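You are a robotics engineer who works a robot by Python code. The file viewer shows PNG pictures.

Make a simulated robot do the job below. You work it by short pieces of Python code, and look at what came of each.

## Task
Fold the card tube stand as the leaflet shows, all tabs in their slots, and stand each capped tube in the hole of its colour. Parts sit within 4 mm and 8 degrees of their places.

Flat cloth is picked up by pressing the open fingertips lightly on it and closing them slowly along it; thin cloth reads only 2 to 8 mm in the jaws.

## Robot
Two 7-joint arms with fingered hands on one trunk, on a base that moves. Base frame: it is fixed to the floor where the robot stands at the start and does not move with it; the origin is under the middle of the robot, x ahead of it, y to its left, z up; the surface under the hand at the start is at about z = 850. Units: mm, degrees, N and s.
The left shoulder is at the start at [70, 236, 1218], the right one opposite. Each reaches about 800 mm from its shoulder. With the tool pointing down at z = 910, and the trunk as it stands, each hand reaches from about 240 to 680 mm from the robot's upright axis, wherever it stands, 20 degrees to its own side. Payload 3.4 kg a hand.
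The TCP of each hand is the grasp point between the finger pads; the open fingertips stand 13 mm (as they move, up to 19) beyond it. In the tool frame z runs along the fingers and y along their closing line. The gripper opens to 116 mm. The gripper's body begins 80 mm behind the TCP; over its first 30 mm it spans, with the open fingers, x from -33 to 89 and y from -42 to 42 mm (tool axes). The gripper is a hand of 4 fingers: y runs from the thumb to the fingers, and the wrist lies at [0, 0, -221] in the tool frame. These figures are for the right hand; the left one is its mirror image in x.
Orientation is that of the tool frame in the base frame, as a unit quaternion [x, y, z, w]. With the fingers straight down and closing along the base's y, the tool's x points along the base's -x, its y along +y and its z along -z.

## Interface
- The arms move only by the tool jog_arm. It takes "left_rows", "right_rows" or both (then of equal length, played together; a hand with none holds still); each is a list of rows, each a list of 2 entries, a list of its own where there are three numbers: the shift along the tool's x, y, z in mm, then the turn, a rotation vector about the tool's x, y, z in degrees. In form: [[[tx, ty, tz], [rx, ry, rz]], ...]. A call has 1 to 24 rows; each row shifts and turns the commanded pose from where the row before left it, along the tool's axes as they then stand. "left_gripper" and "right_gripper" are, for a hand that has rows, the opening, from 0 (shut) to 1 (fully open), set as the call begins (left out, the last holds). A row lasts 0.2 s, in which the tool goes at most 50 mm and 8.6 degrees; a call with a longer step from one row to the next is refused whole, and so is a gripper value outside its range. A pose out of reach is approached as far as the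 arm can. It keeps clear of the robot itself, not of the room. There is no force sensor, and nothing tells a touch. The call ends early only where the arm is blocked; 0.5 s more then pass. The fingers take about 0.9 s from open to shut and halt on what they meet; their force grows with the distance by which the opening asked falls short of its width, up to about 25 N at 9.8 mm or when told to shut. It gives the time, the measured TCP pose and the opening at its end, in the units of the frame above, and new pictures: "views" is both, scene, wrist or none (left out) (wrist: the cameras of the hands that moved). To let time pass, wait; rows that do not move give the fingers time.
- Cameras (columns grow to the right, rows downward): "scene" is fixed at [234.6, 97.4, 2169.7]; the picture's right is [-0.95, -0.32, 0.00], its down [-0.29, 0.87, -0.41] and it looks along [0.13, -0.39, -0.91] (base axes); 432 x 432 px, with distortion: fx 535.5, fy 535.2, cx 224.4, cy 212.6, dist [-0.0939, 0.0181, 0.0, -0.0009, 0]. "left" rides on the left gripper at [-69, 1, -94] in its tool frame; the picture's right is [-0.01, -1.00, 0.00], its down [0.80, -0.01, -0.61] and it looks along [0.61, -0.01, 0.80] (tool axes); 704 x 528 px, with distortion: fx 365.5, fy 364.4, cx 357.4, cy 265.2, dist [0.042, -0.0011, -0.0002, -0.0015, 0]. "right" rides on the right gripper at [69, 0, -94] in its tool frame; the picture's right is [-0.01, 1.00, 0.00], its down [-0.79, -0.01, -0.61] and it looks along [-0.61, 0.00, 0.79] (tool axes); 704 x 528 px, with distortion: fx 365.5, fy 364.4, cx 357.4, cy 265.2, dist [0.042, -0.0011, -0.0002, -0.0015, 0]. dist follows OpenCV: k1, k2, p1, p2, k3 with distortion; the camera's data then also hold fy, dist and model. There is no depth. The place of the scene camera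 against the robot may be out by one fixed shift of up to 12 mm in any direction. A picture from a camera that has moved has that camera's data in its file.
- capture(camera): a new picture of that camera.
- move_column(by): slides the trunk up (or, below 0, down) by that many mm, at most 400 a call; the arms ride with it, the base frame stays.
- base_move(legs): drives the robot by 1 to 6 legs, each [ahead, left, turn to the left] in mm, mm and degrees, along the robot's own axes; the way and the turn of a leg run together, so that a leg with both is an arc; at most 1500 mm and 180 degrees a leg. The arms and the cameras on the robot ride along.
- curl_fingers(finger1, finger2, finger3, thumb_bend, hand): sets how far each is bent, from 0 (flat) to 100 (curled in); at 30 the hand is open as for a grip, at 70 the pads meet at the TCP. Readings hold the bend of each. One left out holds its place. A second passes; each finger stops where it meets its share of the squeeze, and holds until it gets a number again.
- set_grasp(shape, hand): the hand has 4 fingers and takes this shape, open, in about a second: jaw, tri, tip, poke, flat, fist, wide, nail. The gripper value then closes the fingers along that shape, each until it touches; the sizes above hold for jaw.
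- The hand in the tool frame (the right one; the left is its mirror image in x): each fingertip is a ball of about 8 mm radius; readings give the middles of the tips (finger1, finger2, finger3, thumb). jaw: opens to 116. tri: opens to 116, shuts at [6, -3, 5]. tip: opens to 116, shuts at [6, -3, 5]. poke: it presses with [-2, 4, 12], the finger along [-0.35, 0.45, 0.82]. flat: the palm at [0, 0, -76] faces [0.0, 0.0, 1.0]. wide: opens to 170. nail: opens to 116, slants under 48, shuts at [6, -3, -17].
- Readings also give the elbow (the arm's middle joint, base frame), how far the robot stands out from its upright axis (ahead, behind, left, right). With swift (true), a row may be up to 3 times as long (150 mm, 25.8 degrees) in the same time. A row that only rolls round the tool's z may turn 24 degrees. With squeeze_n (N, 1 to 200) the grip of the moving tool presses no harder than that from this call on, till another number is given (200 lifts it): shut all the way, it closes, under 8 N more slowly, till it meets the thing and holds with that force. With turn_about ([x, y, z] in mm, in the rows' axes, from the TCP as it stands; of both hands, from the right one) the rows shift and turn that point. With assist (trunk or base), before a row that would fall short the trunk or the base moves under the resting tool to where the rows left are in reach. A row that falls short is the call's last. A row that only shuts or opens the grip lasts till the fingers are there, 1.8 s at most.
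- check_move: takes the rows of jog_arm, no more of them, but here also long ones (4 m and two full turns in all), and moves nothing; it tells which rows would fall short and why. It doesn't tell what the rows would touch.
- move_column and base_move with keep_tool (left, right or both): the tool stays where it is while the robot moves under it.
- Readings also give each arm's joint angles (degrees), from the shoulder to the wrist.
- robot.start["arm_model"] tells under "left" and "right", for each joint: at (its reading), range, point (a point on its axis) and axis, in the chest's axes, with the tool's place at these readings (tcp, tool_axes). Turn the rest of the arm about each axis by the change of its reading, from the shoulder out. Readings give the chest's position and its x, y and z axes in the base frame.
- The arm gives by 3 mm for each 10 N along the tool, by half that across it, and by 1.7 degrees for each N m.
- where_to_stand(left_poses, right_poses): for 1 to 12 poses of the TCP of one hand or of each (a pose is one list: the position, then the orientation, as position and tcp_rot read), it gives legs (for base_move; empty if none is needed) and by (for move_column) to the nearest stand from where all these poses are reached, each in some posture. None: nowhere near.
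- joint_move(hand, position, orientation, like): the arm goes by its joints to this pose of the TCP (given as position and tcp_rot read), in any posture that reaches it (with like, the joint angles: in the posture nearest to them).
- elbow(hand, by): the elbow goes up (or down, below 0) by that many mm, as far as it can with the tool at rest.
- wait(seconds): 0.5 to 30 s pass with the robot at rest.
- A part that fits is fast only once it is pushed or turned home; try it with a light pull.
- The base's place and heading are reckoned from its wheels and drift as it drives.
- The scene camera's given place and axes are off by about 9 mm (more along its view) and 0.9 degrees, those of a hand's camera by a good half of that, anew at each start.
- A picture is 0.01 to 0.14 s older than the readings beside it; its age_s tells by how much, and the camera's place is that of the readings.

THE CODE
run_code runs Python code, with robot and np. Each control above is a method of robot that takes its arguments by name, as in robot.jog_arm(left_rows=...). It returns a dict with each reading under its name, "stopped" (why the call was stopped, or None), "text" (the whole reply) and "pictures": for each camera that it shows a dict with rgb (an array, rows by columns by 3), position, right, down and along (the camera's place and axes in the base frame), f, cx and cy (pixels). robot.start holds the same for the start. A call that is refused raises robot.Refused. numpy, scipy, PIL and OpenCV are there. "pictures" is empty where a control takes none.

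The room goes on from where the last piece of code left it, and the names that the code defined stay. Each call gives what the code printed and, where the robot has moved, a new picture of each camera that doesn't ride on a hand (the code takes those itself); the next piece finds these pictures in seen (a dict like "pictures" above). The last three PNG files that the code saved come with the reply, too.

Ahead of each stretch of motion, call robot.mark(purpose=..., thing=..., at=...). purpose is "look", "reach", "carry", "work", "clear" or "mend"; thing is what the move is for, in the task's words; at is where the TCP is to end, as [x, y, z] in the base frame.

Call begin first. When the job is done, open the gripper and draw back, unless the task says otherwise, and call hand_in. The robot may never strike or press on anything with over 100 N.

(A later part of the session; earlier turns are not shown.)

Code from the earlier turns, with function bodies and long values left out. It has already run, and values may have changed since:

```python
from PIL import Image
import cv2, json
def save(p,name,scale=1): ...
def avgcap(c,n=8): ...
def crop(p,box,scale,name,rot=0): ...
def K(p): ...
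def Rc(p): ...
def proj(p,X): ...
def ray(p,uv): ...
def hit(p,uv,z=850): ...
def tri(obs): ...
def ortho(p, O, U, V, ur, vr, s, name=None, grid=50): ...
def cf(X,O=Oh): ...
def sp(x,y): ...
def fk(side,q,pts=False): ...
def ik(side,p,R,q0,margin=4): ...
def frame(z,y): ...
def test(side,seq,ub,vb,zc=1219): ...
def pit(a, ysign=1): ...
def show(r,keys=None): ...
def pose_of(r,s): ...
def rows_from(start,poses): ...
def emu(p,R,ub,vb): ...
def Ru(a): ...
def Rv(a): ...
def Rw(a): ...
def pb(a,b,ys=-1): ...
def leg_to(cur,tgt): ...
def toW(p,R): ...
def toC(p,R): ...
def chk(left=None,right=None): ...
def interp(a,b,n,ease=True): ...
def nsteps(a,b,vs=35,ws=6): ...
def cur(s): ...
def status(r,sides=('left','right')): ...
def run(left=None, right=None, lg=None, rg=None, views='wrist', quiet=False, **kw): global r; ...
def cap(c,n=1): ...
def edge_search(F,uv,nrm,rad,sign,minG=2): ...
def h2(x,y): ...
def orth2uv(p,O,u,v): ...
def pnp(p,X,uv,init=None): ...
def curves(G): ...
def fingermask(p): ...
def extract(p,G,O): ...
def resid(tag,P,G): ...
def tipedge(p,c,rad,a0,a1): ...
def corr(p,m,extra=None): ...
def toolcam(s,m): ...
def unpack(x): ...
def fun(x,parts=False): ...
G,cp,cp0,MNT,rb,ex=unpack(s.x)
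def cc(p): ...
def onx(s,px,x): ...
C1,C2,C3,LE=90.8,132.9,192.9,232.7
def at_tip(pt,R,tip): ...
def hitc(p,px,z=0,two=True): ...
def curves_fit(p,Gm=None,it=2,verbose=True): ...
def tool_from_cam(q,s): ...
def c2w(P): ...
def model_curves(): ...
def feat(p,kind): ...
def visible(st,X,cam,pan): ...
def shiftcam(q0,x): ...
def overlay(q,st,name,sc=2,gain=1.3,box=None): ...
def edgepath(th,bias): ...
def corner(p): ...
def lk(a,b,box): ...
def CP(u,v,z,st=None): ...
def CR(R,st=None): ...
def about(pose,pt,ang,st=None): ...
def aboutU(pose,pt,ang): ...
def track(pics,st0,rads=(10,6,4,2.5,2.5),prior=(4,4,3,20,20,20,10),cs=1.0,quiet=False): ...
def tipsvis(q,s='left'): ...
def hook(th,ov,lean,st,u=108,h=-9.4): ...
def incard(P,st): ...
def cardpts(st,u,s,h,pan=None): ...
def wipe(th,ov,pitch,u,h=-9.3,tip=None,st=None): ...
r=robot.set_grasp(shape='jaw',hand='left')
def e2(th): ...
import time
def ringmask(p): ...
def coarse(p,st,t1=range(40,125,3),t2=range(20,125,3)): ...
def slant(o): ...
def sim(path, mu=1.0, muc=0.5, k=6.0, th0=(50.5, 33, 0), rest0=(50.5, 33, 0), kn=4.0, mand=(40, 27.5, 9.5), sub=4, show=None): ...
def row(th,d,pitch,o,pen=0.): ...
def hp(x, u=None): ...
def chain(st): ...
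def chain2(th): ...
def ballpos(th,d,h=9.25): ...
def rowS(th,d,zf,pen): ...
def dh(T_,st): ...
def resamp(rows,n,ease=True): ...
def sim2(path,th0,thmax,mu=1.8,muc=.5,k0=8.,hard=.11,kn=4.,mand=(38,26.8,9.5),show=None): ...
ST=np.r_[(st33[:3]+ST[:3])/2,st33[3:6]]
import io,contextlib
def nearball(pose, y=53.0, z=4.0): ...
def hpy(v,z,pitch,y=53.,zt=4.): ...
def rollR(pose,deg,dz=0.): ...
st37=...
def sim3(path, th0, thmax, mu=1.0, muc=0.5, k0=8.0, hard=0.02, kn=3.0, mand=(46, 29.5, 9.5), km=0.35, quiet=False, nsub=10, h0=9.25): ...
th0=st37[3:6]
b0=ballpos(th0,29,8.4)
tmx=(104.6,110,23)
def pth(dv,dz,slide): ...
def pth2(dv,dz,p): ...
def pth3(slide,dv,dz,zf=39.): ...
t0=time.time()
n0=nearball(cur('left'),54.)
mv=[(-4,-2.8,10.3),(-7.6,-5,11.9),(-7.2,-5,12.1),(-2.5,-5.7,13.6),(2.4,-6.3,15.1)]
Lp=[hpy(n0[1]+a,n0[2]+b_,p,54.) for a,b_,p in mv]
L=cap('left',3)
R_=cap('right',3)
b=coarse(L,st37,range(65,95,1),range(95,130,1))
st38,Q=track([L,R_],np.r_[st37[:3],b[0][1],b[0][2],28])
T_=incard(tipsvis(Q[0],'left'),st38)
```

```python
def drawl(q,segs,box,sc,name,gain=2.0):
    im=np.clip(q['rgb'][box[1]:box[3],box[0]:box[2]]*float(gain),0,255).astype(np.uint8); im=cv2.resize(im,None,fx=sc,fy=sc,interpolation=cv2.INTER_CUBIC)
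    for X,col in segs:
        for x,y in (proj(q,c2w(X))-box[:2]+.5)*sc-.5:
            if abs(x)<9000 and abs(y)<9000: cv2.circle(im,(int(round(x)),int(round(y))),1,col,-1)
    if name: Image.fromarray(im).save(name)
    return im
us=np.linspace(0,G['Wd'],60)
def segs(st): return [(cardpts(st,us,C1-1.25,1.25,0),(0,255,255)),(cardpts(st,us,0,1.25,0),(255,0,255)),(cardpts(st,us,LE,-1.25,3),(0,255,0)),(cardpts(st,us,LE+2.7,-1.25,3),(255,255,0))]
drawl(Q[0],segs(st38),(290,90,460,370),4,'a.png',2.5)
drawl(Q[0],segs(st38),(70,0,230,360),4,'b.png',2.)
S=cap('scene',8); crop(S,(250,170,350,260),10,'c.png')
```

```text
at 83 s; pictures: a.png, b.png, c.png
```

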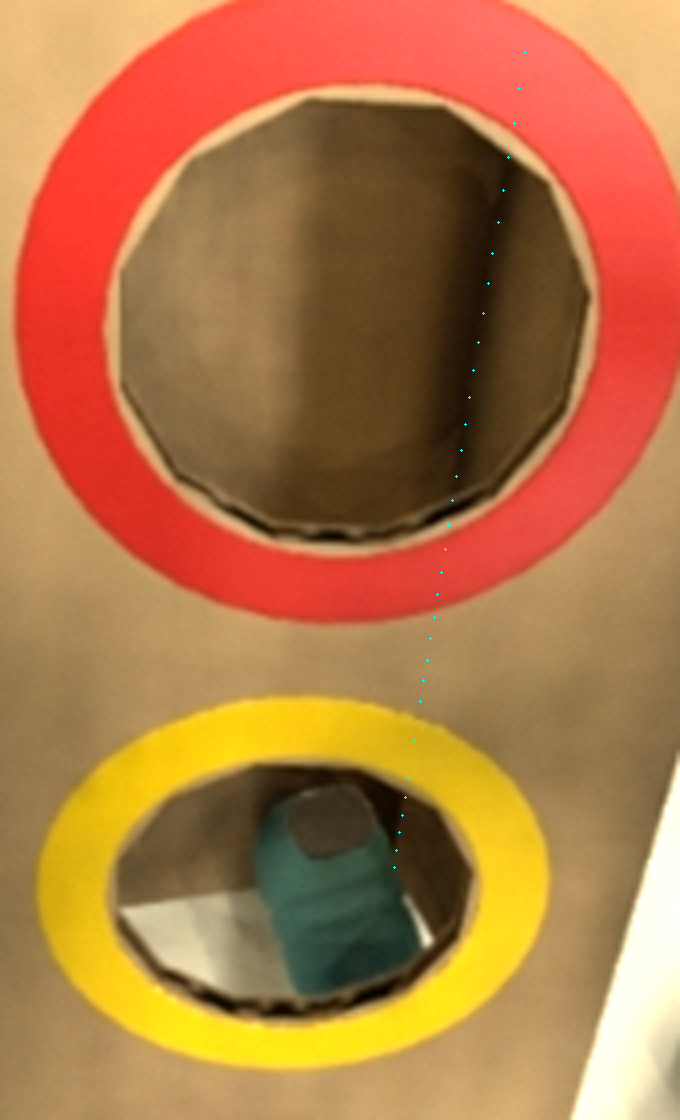

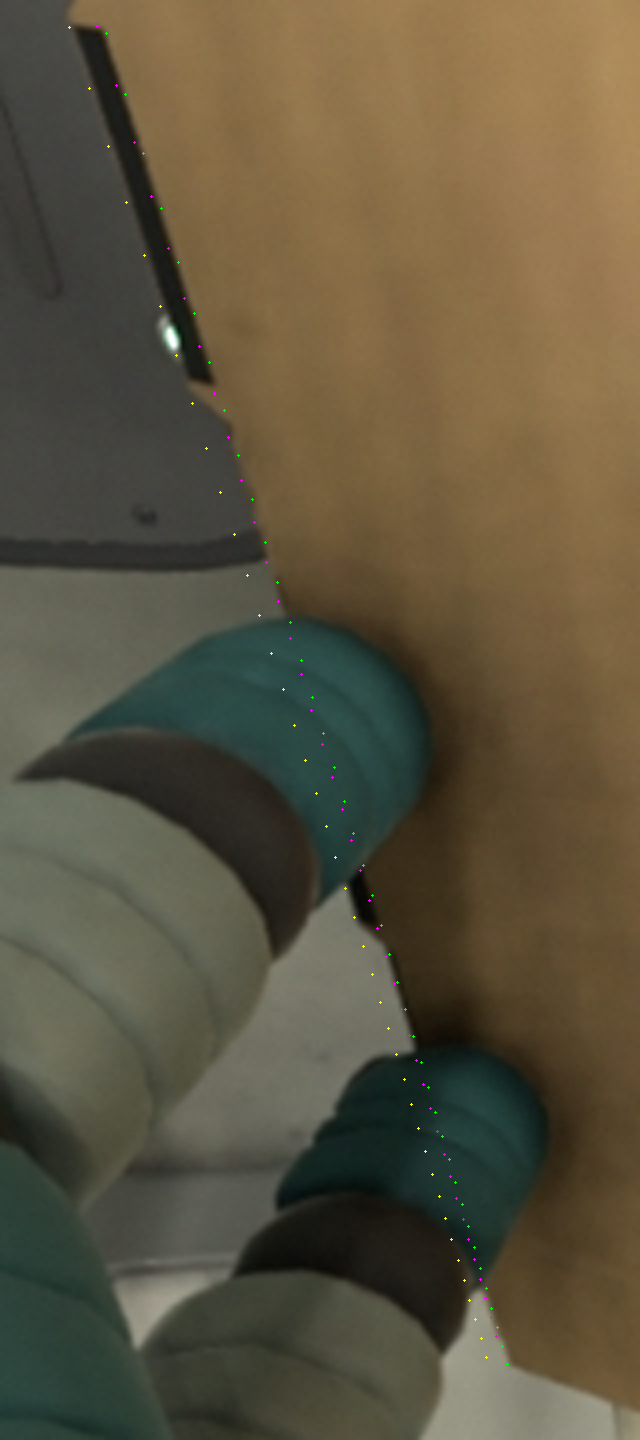

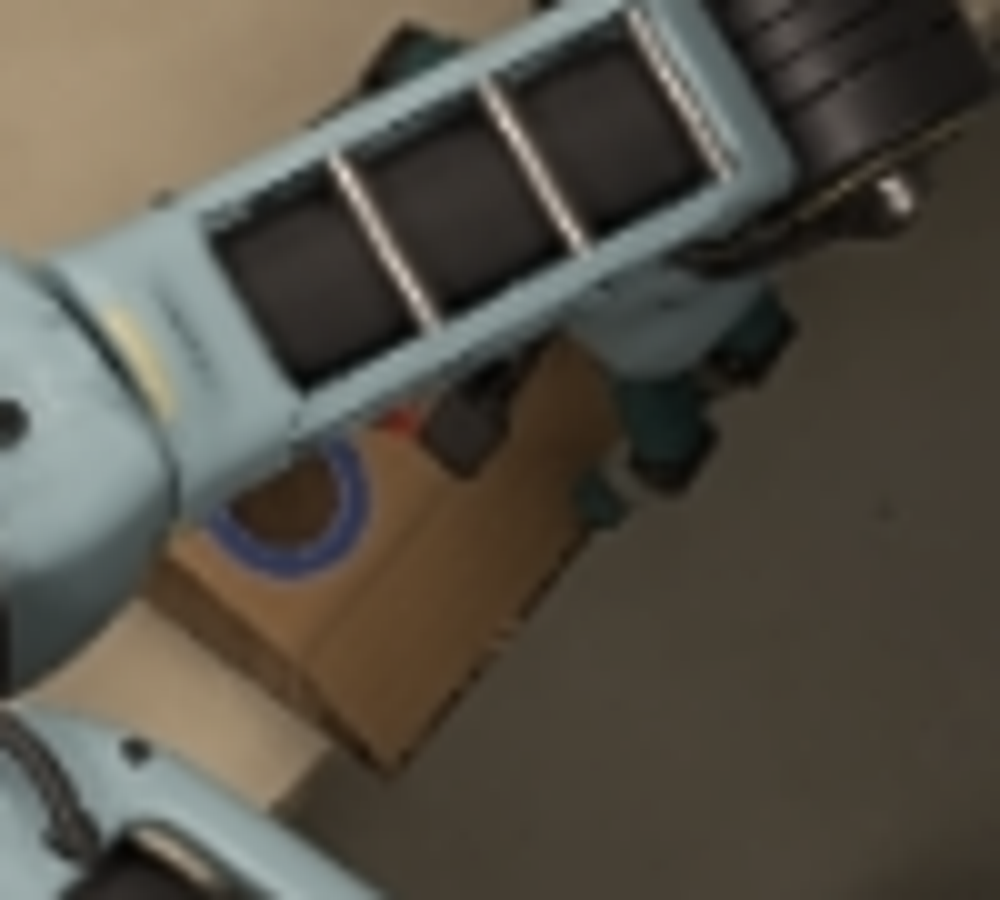

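```python
def nb_table(y,zt=5.): p,R=cur('left'); return p+R@np.array([0,y,zt])
def lpose(base,dv,dz,pitch,yaw,y,zt=5.,du=0.):
    return at_tip(base+Rw(yaw)@np.array([du,dv,dz]),Rw(yaw)@pit(pitch,-1),[0,y,zt])
print(ST[2]); nb0=nb_table(56.)
ax=Rw(st38[2])@np.array([1.,0,0]); piv=CP(160.5,78,2.5,st38); RH1=cur('right')
Rp=[rollR(RH1,a,-0.6*a/8) for a in (2.5,5.5,8,8)]
Lp=[lpose(nb0,a,b_,p,y,56.) for a,b_,p,y in ((0,3.2,13.6,5.8),(2.3,4.5,13,4.6),(5,4,13.3,3.8),(7,2.8,13.8,3.5))]
c=chk(left=Lp,right=Rp)
if 'every row is in reach' in c['text'] and 'short' not in c['text']:
    run(left=Lp,right=Rp)
    L=cap('left',3);R_=cap('right',3)
    b=coarse(L,st38,range(65,95,1),range(95,130,1)); print(b)
    st39,Q=track([L,R_],np.r_[st38[:3],b[0][1],b[0][2],28])
    overlay(Q[0],st39,'L.png')
    T_=incard(tipsvis(Q[0],'left'),st39); print(T_); dh(T_,st39); print(incard(tipsvis(Q[1],'right'),st39))
```

```text
6.973047582897502
every row is in reach
left fingertips at the last pose, as now bent (base frame): [[206.0, -479.0, 867.0], [193.0, -514.0, 867.0], [294.0, -551.0, 893.0], [307.0, -515.0, 893.0]]
right fingertips at the last pose, as now bent (base frame): [[209.0, -557.0, 863.0], [244.0, -565.0, 852.0], [193.0, -748.0, 861.0], [159.0, -739.0, 874.0]]
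left pos [121.1  23.5  36.5] err [-1.3 -2.3  0.5] [-0.4   0.11 -0.28] open 91.6 bend [38.0, 38.0, 38.0, 39.0] q [92, 12, -102, 115, -106, 83, 108]
   tips tool [[-18.4, 53.3, 5.6], [18.6, 53.7, 4.1], [18.8, -54.2, 4.8], [-19.0, -53.8, 4.9]]
   tips card [[105.5, -28.0, 18.7], [142.5, -26.7, 20.0], [136.9, 78.3, 44.4], [99.1, 75.8, 44.3]]
right pos [267.4  30.5   3.2] err [-2.6  0.4  2.6] [ 0.7   2.31 -0.02] open 170.0 bend [0.0, 0.0, 0.0, 0.0] q [58, 45, -71, 109, -97, 106, 146]
   tips tool [[18.3, 93.4, -13.0], [-18.9, 95.1, -14.0], [-19.6, -93.6, -13.0], [18.5, -94.8, -13.6]]
   tips card [[176.1, 5.4, 19.8], [170.1, 40.4, 8.6], [357.1, 65.1, 10.8], [362.7, 29.7, 23.8]]
t 84.0 stopped None chest z 1158.7
[(np.int64(85), 79, 107), (np.int64(85), 79, 106), (np.int64(85), 79, 105)]
state [  9.3 -39.9   1.7  79.7 106.9  25.6] sd [0.8 1.  0.1 0.3 0.2 0.3] n 135 inl 120 cams [[-0.5, -0.1, -0.8, -0.0, -0.0, -0.1], [0.6, 0.0, -0.5, 0.1, -0.0, 0.1]]
[[ 94.7  12.   18.6]
 [131.8  12.2  19.8]
 [129.4 117.3  44.2]
 [ 91.6 116.   44.1]]
near d,h [(31.7, -0.3), (30.9, 0.6)] far s,h [(47.0, 18.4), (46.7, 17.2)] C2 [98.3 42.7] C3 [38.7 35.8] tab [ 2.7 13.1]
[[166.5  43.9  20. ]
 [161.6  79.    8.8]
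 [349.2  98.3  12. ]
 [353.8  62.8  25.1]]
at 84 s; pictures: scene, L.png
```

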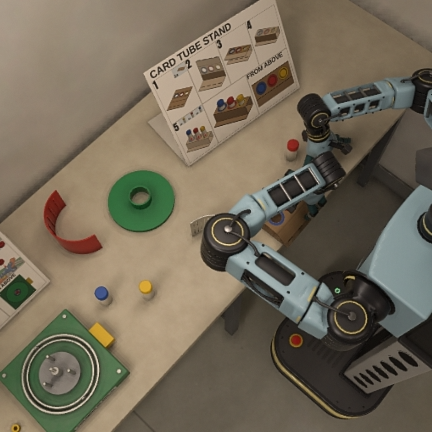

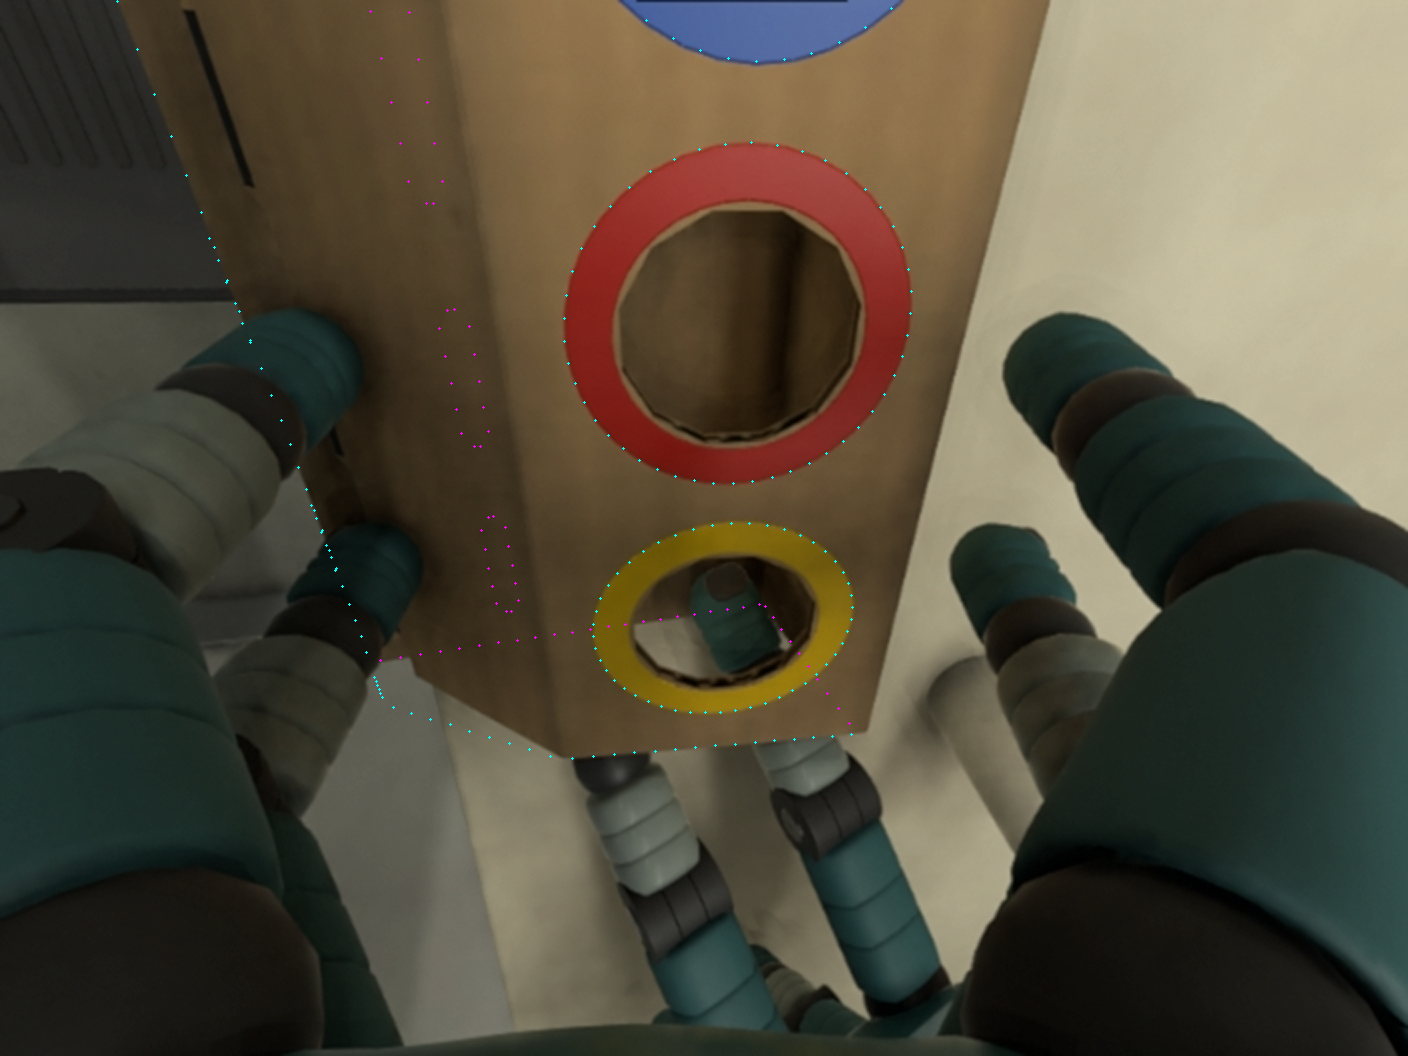

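```python
st39,Q=track([L,R_],np.r_[st39[:5],40],rads=(5,4,2.5,2.5))
overlay(Q[0],st39,'L.png')
T_=incard(tipsvis(Q[0],'left'),st39); print(T_); dh(T_,st39)
drawl(Q[0],segs(st39),(50,0,300,390),4,'b.png',2.2);
```

```text
state [  9.3 -39.7   1.7  79.8 106.9  38.6] sd [0.8 1.  0.1 0.3 0.2 0.3] n 139 inl 123 cams [[-0.6, -0.0, -0.9, 0.0, -0.0, -0.1], [0.6, 0.0, -0.5, 0.1, -0.0, 0.1]]
[[ 94.7  12.   18.5]
 [131.7  12.2  19.8]
 [129.4 117.3  44.2]
 [ 91.6 115.9  44.1]]
near d,h [(31.0, 6.8), (29.9, 7.6)] far s,h [(47.0, 18.5), (46.6, 17.1)] C2 [98.2 42.7] C3 [38.7 35.7] tab [8.7 5.5]
at 84 s; pictures: L.png, b.png
```

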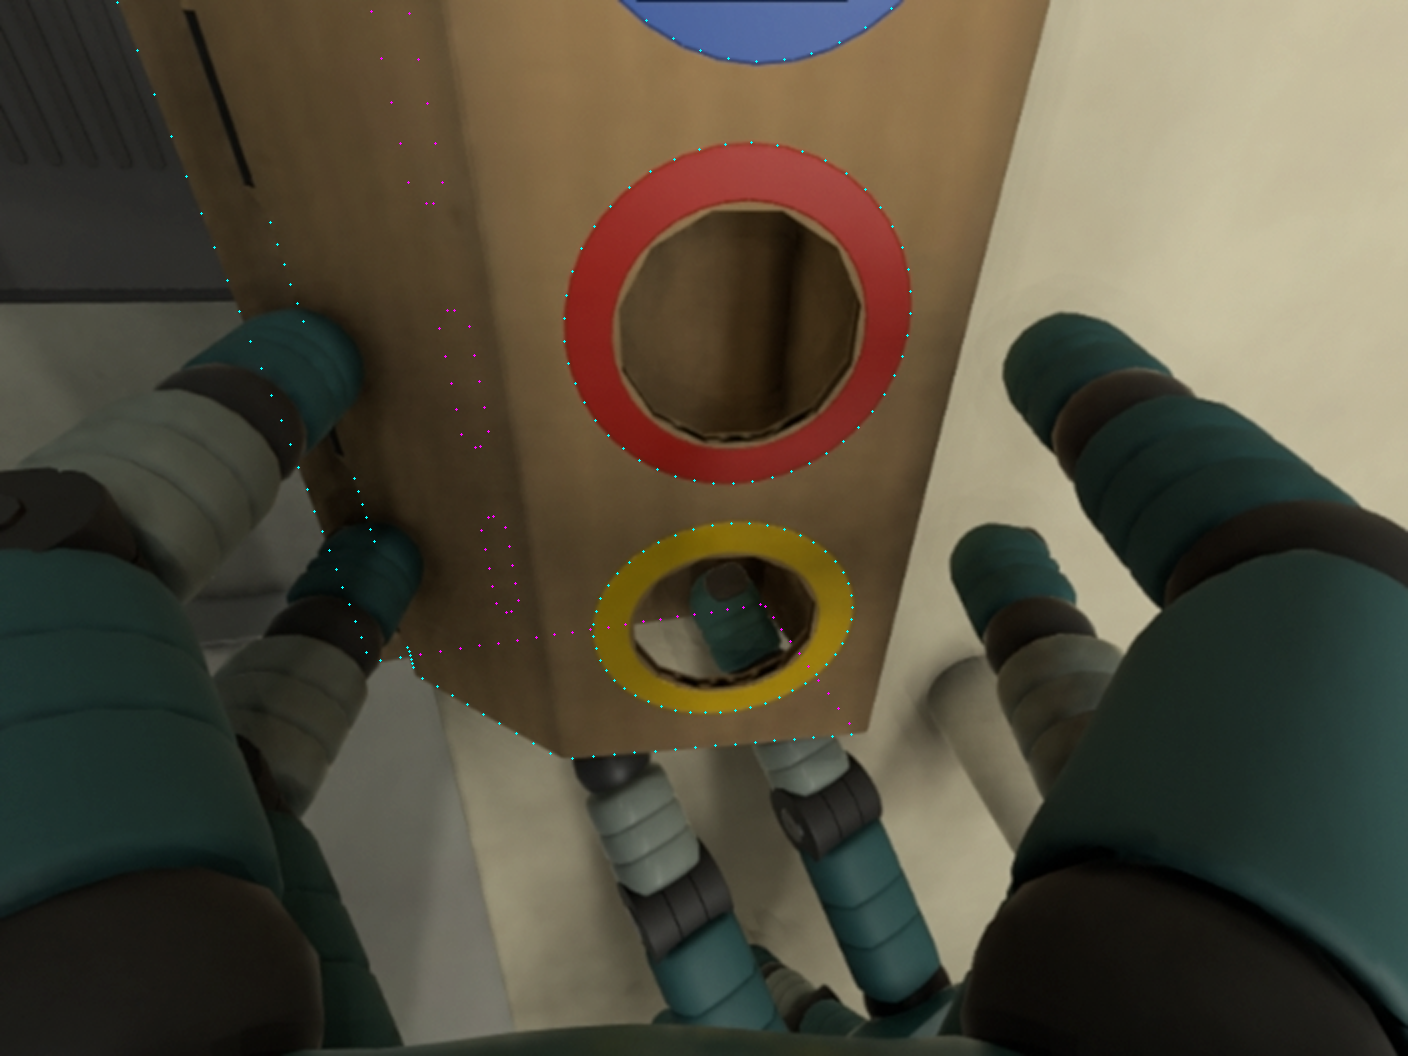

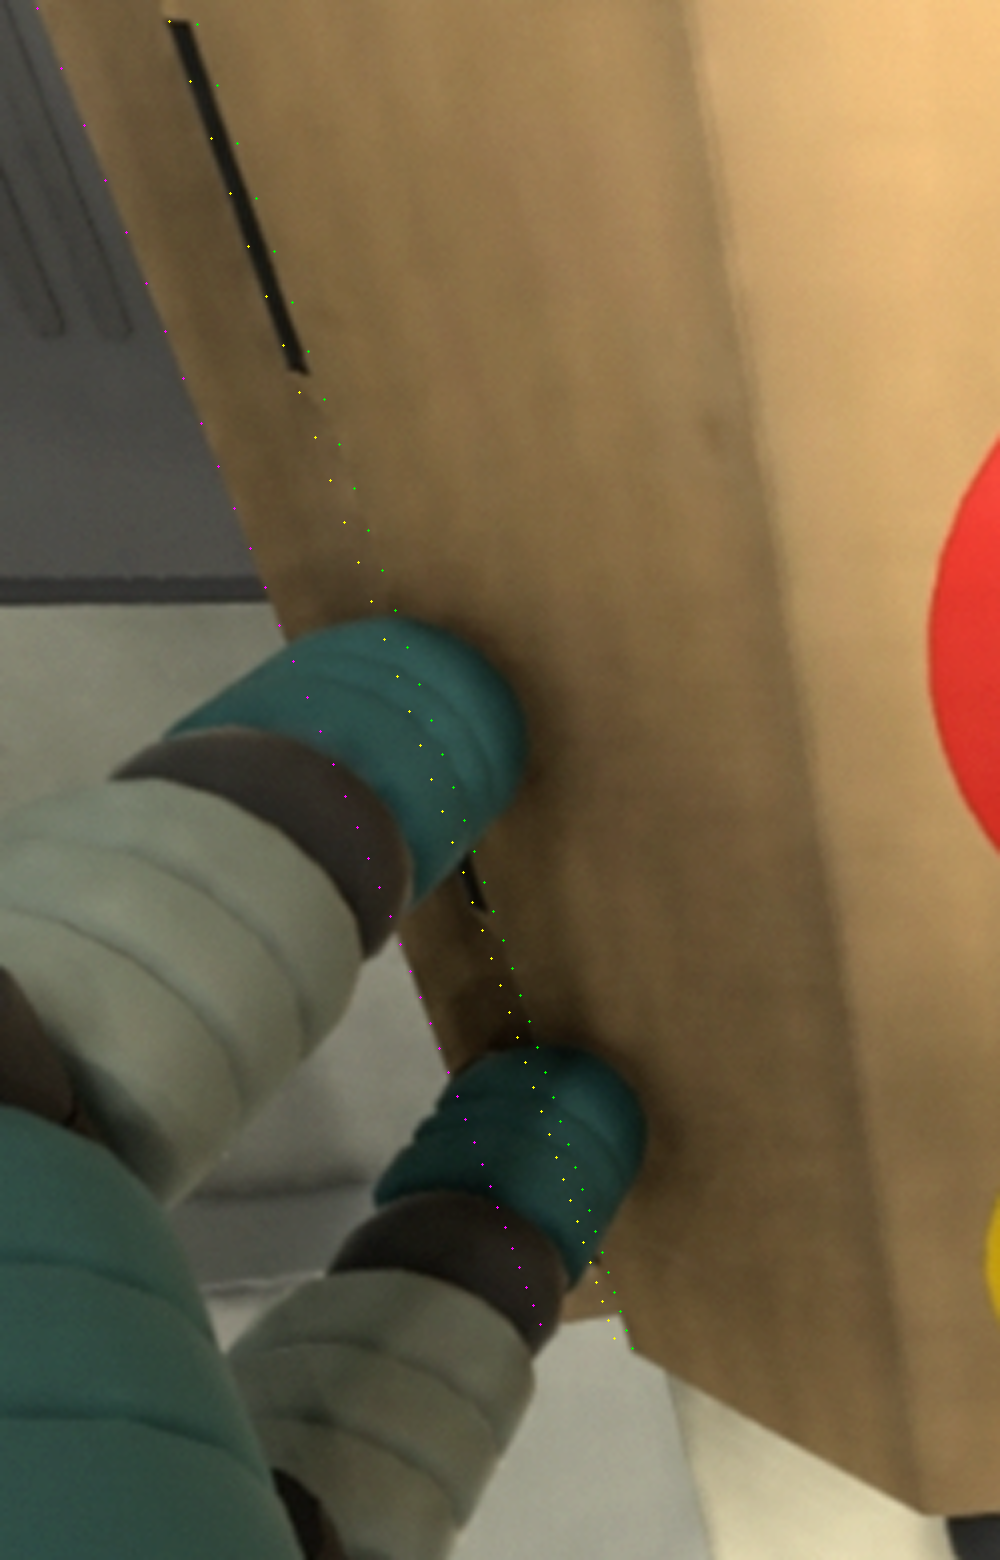

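```python
nb0=nb_table(54.)
Lp=[lpose(nb0,-0.3,dz,p,y,54.) for dz,p,y in ((-0.6,13.5,2.8),(-2.2,13.6,2.2),(-2.6,13.8,2.0))]
robot.mark(purpose='work',thing='card tube stand (swing the tabs to the slots)',at=c2w(Lp[-1][0]).tolist())
run(left=Lp,lg=69/116,squeeze_n=15)
L=cap('left',3);R_=cap('right',3)
b=coarse(L,st39,range(70,100,1),range(80,115,1)); print(b)
st40,Q=track([L,R_],np.r_[st39[:3],b[0][1],b[0][2],68])
overlay(Q[0],st40,'L.png')
T_=incard(tipsvis(Q[0],'left'),st40); print(T_); dh(T_,st40); print(incard(tipsvis(Q[1],'right'),st40))
```

```text
left pos [121.9  21.5  35.6] err [-1.8 -4.   2.2] [-0.48 -0.05 -0.3 ] open 84.1 bend [41.0, 41.0, 44.0, 41.0] q [92, 12, -102, 115, -107, 82, 107]
   tips tool [[-18.3, 49.6, 4.8], [19.6, 50.7, 4.8], [18.8, -46.2, 6.3], [-18.7, -48.1, 4.4]]
   tips card [[105.0, -26.1, 19.5], [142.9, -26.1, 19.3], [139.3, 68.5, 40.1], [101.8, 68.8, 42.4]]
t 85.2 stopped None chest z 1158.7
[(np.int64(80), 81, 99), (np.int64(80), 81, 98), (np.int64(80), 80, 104)]
state [  9.2 -39.1   0.5  79.2 106.7  44. ] sd [0.8 0.8 0.1 0.2 0.2 0.3] n 137 inl 123 cams [[-0.4, -0.4, -0.7, 0.1, 0.1, -0.0], [0.4, 0.3, -0.2, 0.0, -0.0, 0.0]]
[[ 95.8  13.5  18. ]
 [133.7  13.3  17.8]
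 [131.  107.8  38.9]
 [ 93.5 108.4  41.2]]
near d,h [(30.5, 7.6), (30.8, 7.6)] far s,h [(40.2, 9.7), (42.5, 9.8)] C2 [98.7 42.6] C3 [39.  36.5] tab [11.6  4. ]
[[166.2  43.3  20.5]
 [162.1  78.8   8.5]
 [349.4 101.7  12. ]
 [354.5  66.3  25.1]]
at 85 s; pictures: scene, L.png
```

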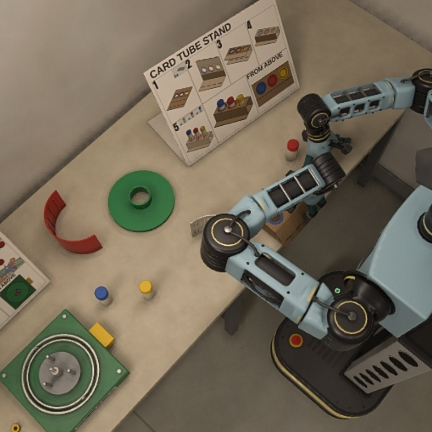

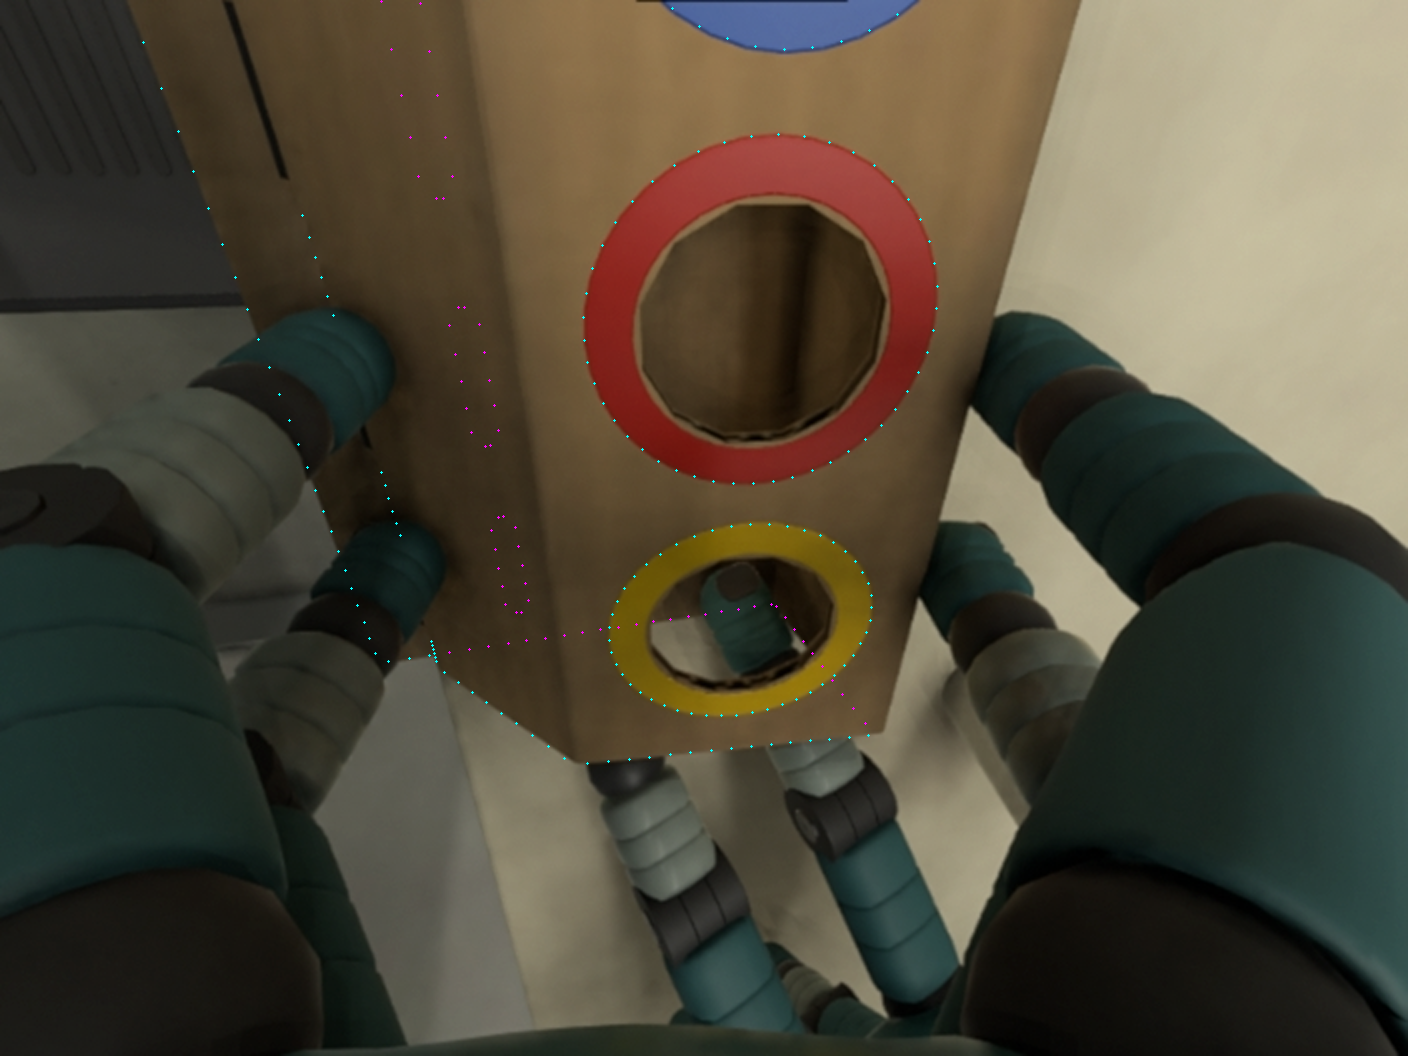

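```python
nb0=nb_table(50.)
ax=Rw(4.)@np.array([1.,0,0]); piv=CP(162,78.8,2.5,st40); RH2=cur('right')
Rp=[rollR(RH2,-a,0.8*a/16) for a in (6,12,16,16)]
Lp=[lpose(nb0,dv,dz,p,y,50.) for dv,dz,p,y in ((0,1.5,12.9,1.6),(0,2.0,12.6,1.3),(0,2.0,12.6,1.2),(0,2.0,12.6,1.2))]
run(left=Lp,right=Rp,lg=68/116,squeeze_n=22)
L=cap('left',3);R_=cap('right',3)
b=coarse(L,st40,range(70,100,1),range(80,115,1)); print(b)
save(L,'L.png',2)
```

```text
left pos [122.7  23.4  34.3] err [-1.7 -2.5 -0.1] [-0.32  0.18 -0.28] open 83.4 bend [41.0, 41.0, 44.0, 42.0] q [92, 12, -102, 115, -106, 82, 105]
   tips tool [[-18.3, 49.6, 4.8], [19.6, 50.2, 4.5], [18.8, -46.5, 4.8], [-19.6, -46.8, 5.4]]
   tips card [[105.2, -24.3, 19.1], [143.1, -24.3, 19.2], [140.8, 70.2, 39.4], [102.4, 70.0, 39.0]]
right pos [268.6  30.9  -0.5] err [-1.2 -0.4  2.7] [-0.06  2.35  0.04] open 169.5 bend [0.0, 0.0, 0.0, 0.0] q [60, 52, -75, 123, -108, 95, 152]
   tips tool [[19.5, 98.9, -19.0], [-19.6, 94.5, -12.9], [-19.6, -93.6, -13.0], [18.5, -94.8, -13.6]]
   tips card [[171.8, 1.6, 16.8], [172.1, 40.5, 8.2], [358.9, 61.7, 14.0], [364.3, 24.1, 17.1]]
t 86.7 stopped None chest z 1157.8
[(np.int64(80), 80, 102), (np.int64(80), 80, 101), (np.int64(80), 79, 107)]
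at 87 s; pictures: scene, L.png
```

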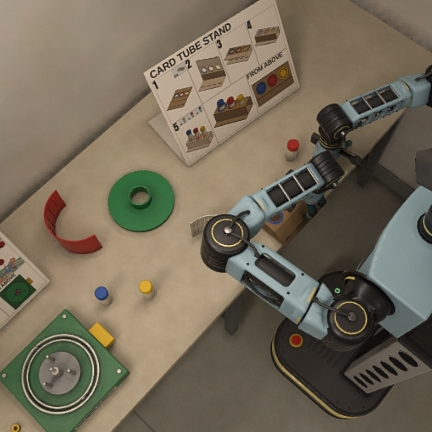

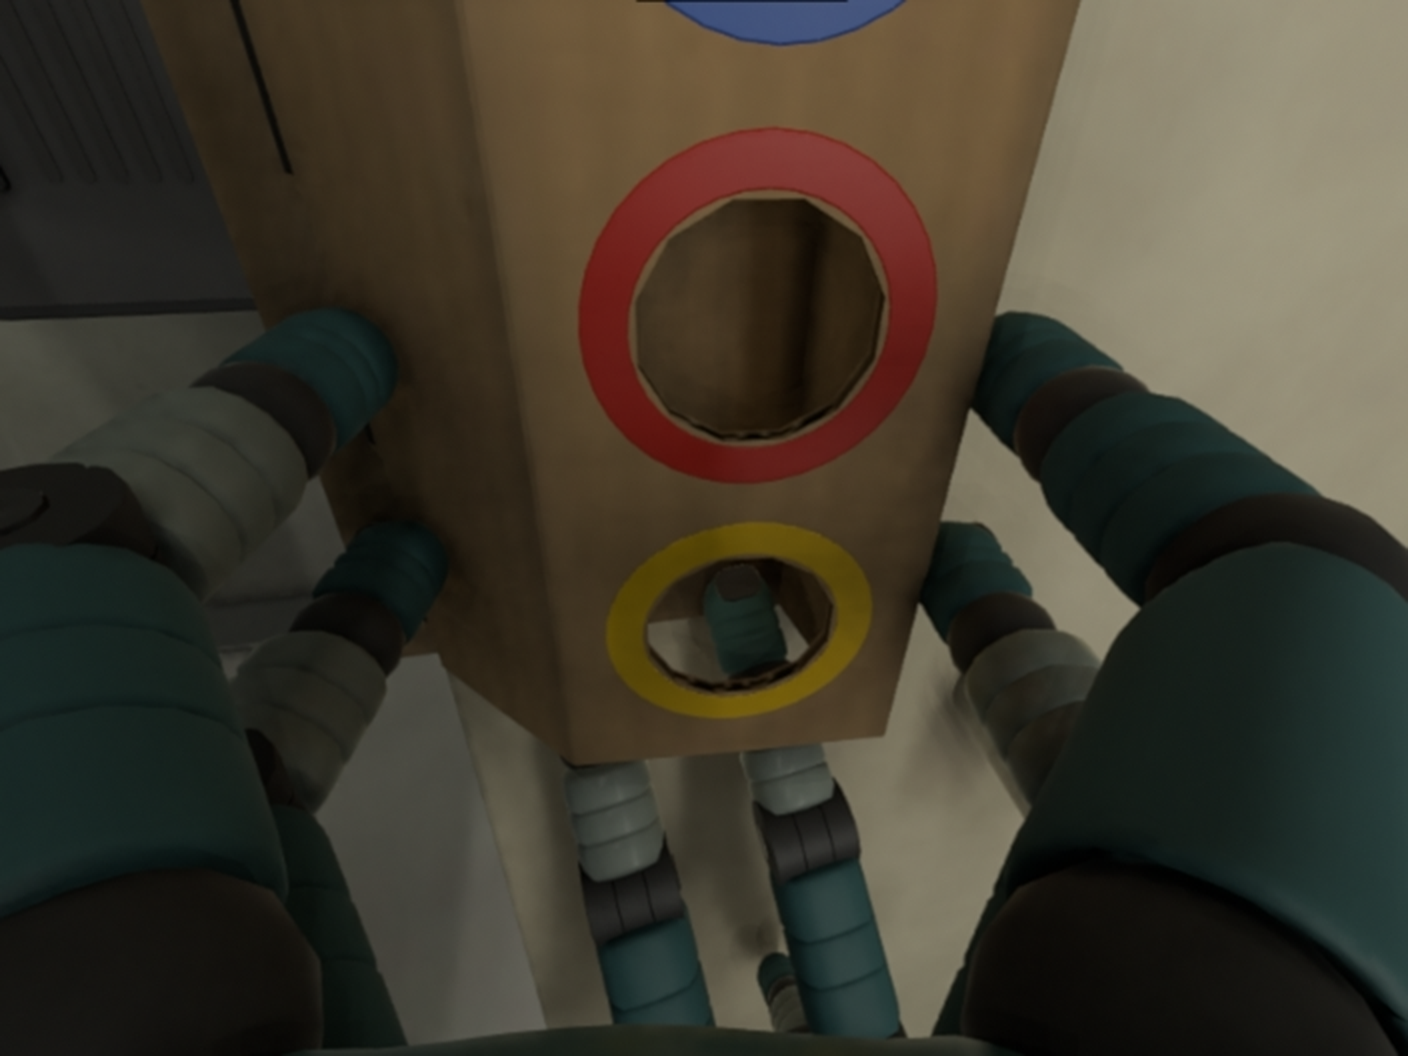

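```python
st41,Q=track([L,R_],np.r_[st40[:3],79,105,47])
overlay(Q[0],st41,'L.png'); overlay(Q[1],st41,'R.png',sc=4,box=(500,130,704,450),gain=2)
T_=incard(tipsvis(Q[0],'left'),st41); print(T_); dh(T_,st41); print(incard(tipsvis(Q[1],'right'),st41))
print(r['text'])
```

```text
state [  8.5 -37.1  -0.3  79.6 105.8  45.8] sd [0.8 1.2 0.1 1.9 1.8 0.3] n 127 inl 111 cams [[-0.9, -0.2, 0.3, -0.0, -0.1, -0.0], [0.9, 0.1, -0.9, 0.0, -0.1, 0.0]]
[[ 96.4  13.4  18.6]
 [134.3  13.5  18.7]
 [131.7 108.   39.2]
 [ 93.3 107.7  38.8]]
near d,h [(30.2, 8.1), (30.0, 8.1)] far s,h [(40.4, 10.1), (40.0, 9.8)] C2 [98.4 42.7] C3 [38.7 37. ] tab [12.   3.9]
[[162.4  40.4  17.9]
 [162.5  79.4   9.5]
 [349.2 101.8  16.1]
 [354.7  64.2  19.1]]
time_s: 86.7
left_position: [248.9, -515.6, 883.9]
left_tcp_rot: [-0.554, 0.826, -0.088, 0.061]
left_opening: 83.4
left_shape: jaw
left_bend: [41.0, 41.0, 44.0, 42.0]
left_fingertips: [[-18.3, 49.6, 4.8], [19.6, 50.2, 4.5], [18.8, -46.5, 4.8], [-19.6, -46.8, 5.4]]
left_joint angles: [91.7, 12.5, -101.7, 114.6, -105.5, 82.1, 104.8]
left_elbow: [351.0, -239.8, 1160.7]
right_position: [198.3, -652.6, 849.1]
right_tcp_rot: [0.146, 0.989, -0.01, -0.035]
right_opening: 169.5
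right_shape: wide
right_bend: [0.0, 0.0, 0.0, 0.0]
right_fingertips: [[19.5, 98.9, -19.0], [-19.6, 94.5, -12.9], [-19.6, -93.6, -13.0], [18.5, -94.8, -13.6]]
right_joint angles: [60.4, 52.4, -75.4, 123.2, -107.5, 95.2, 152.2]
right_elbow: [-18.8, -844.1, 1068.5]
left joints allow a turn about the tool's z of: [280.0, -70.0]
right joints allow a turn about the tool's z of: [20.0, -330.0]
trunk travel left (down, up): [-665.0, 275.0]
robot x, y, heading: [-66.4, -352.4, -22.6]
stands out: [425.0, 263.0, 329.0, 503.0]
chest position: [-68.7, -352.6, 1157.8]
chest axes: [[0.9218, -0.3877, -0.0009], [0.3877, 0.9218, 0.0006], [0.0006, -0.0009, 1.0]]
at 87 s; pictures: L.png, R.png
```

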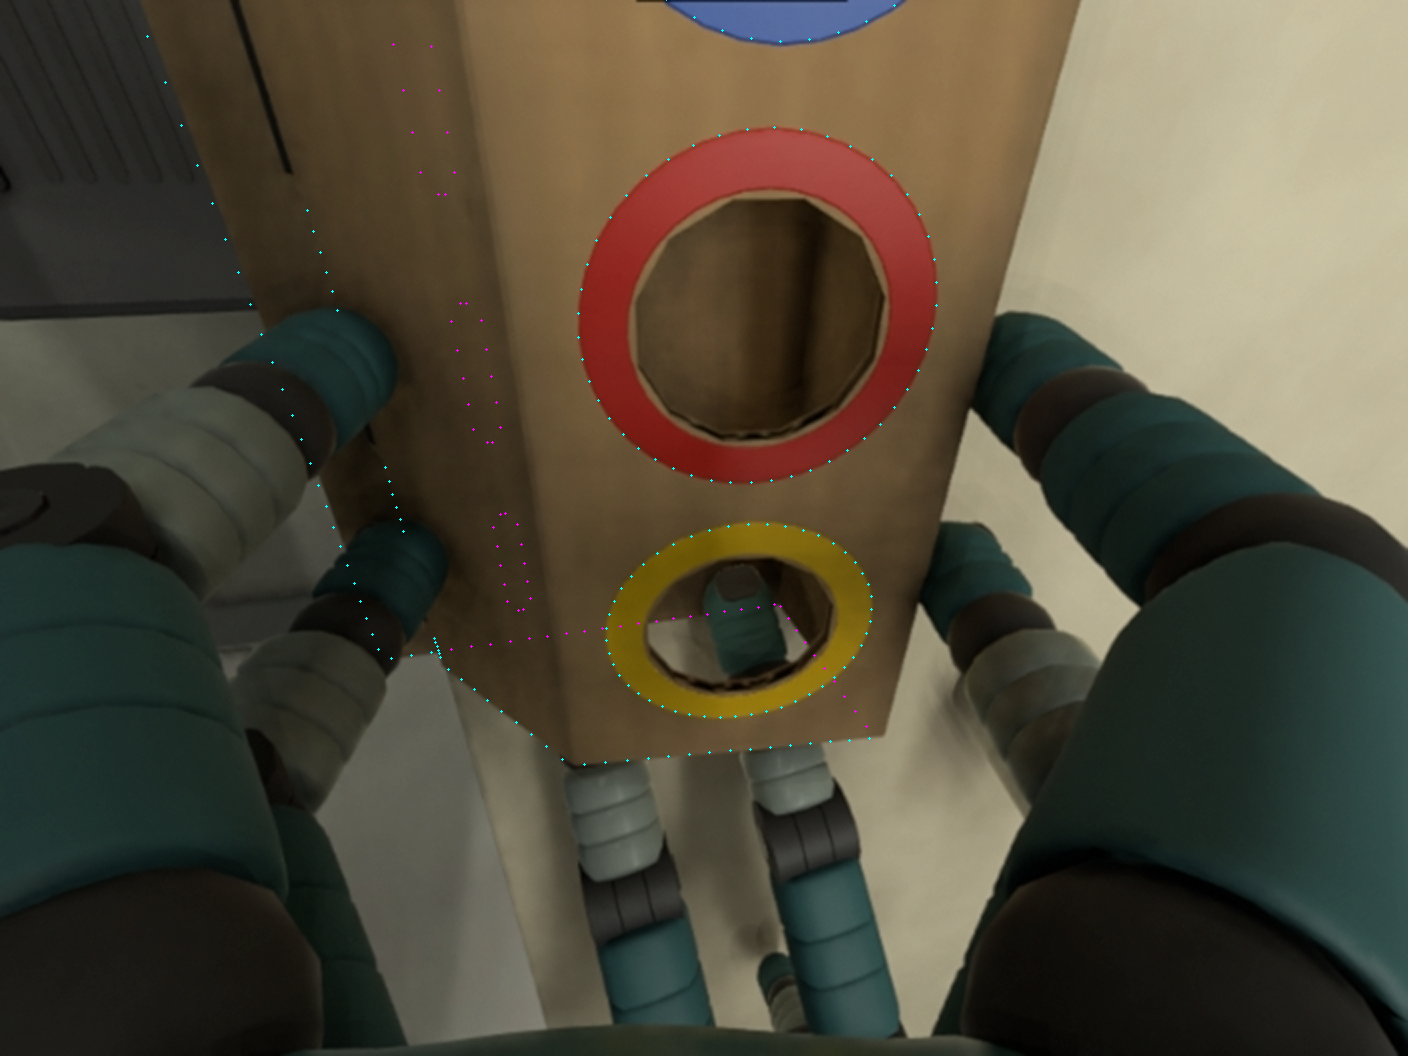

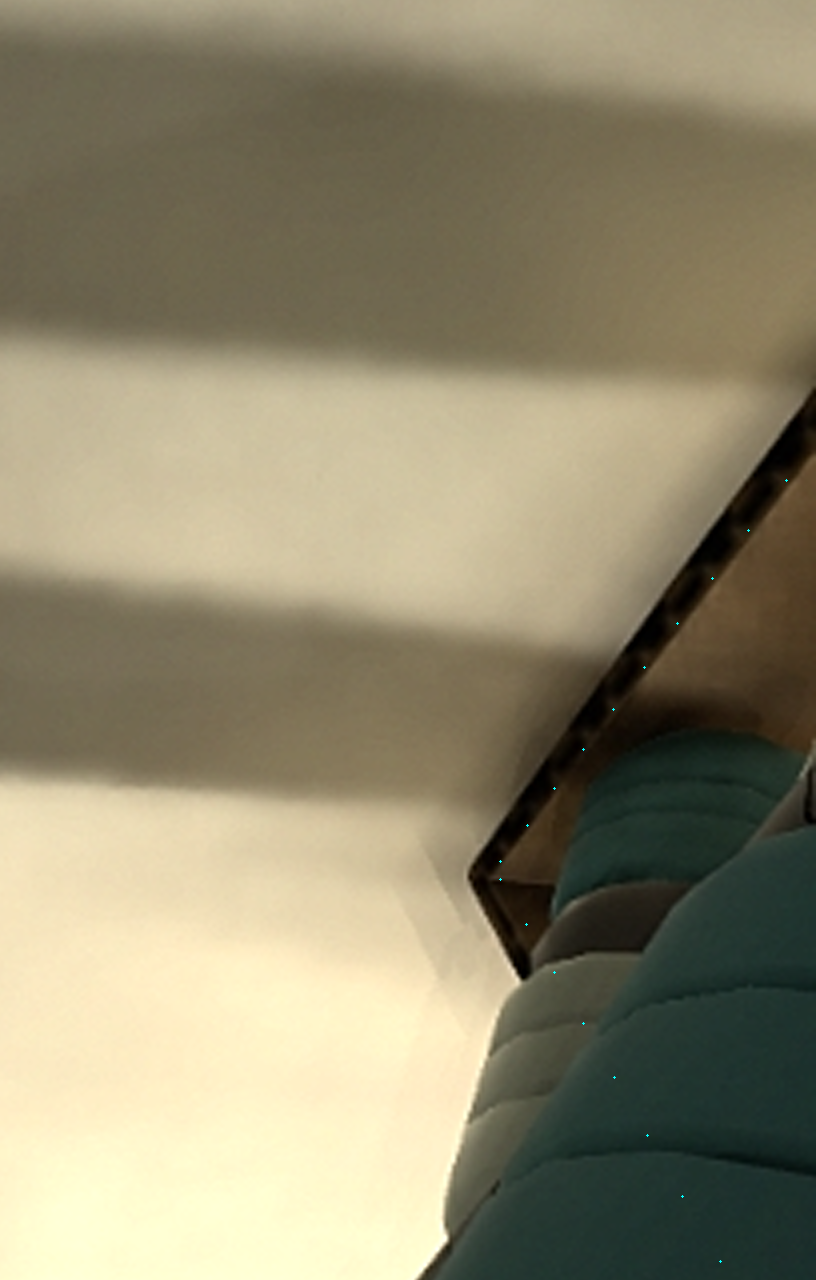

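```python
r=robot.curl_fingers(finger1=46,finger2=46,finger3=48.5,thumb_bend=48.5,hand='left'); status(r)
L=cap('left',3);R_=cap('right',3)
b=coarse(L,st41,range(70,100,1),range(80,115,1)); print(b)
save(L,'L.png',2)
```

```text
left pos [123.1  23.4  34.3] err [-1.3 -2.6 -0.1] [-0.38  0.09 -0.29] open 73.1 bend [39.0, 39.0, 49.0, 49.0] q [92, 13, -102, 114, -105, 82, 104]
   tips tool [[-19.1, 52.7, 4.5], [19.3, 52.6, 4.0], [19.2, -38.1, 5.3], [-17.8, -35.2, 3.8]]
   tips card [[104.8, -27.5, 18.8], [143.2, -26.9, 19.2], [141.7, 62.0, 37.2], [104.7, 58.3, 38.1]]
right pos [2.663e+02 3.070e+01 1.000e-01] err [-3.5 -0.6  3.3] [0.22 2.18 0.05] open 169.4 bend [0.0, 0.0, 0.0, 0.0] q [60, 52, -75, 123, -108, 95, 152]
   tips tool [[19.7, 94.1, -13.3], [-18.9, 93.6, -12.5], [-19.6, -93.6, -13.0], [18.5, -94.8, -13.6]]
   tips card [[174.5, 1.3, 11.4], [170.8, 39.6, 8.3], [356.6, 61.4, 15.0], [361.9, 23.8, 18.0]]
t 88.0 stopped None chest z 1157.8
[(np.int64(80), 94, 82), (np.int64(80), 94, 81), (np.int64(80), 93, 86)]
at 88 s; pictures: scene, L.png
```

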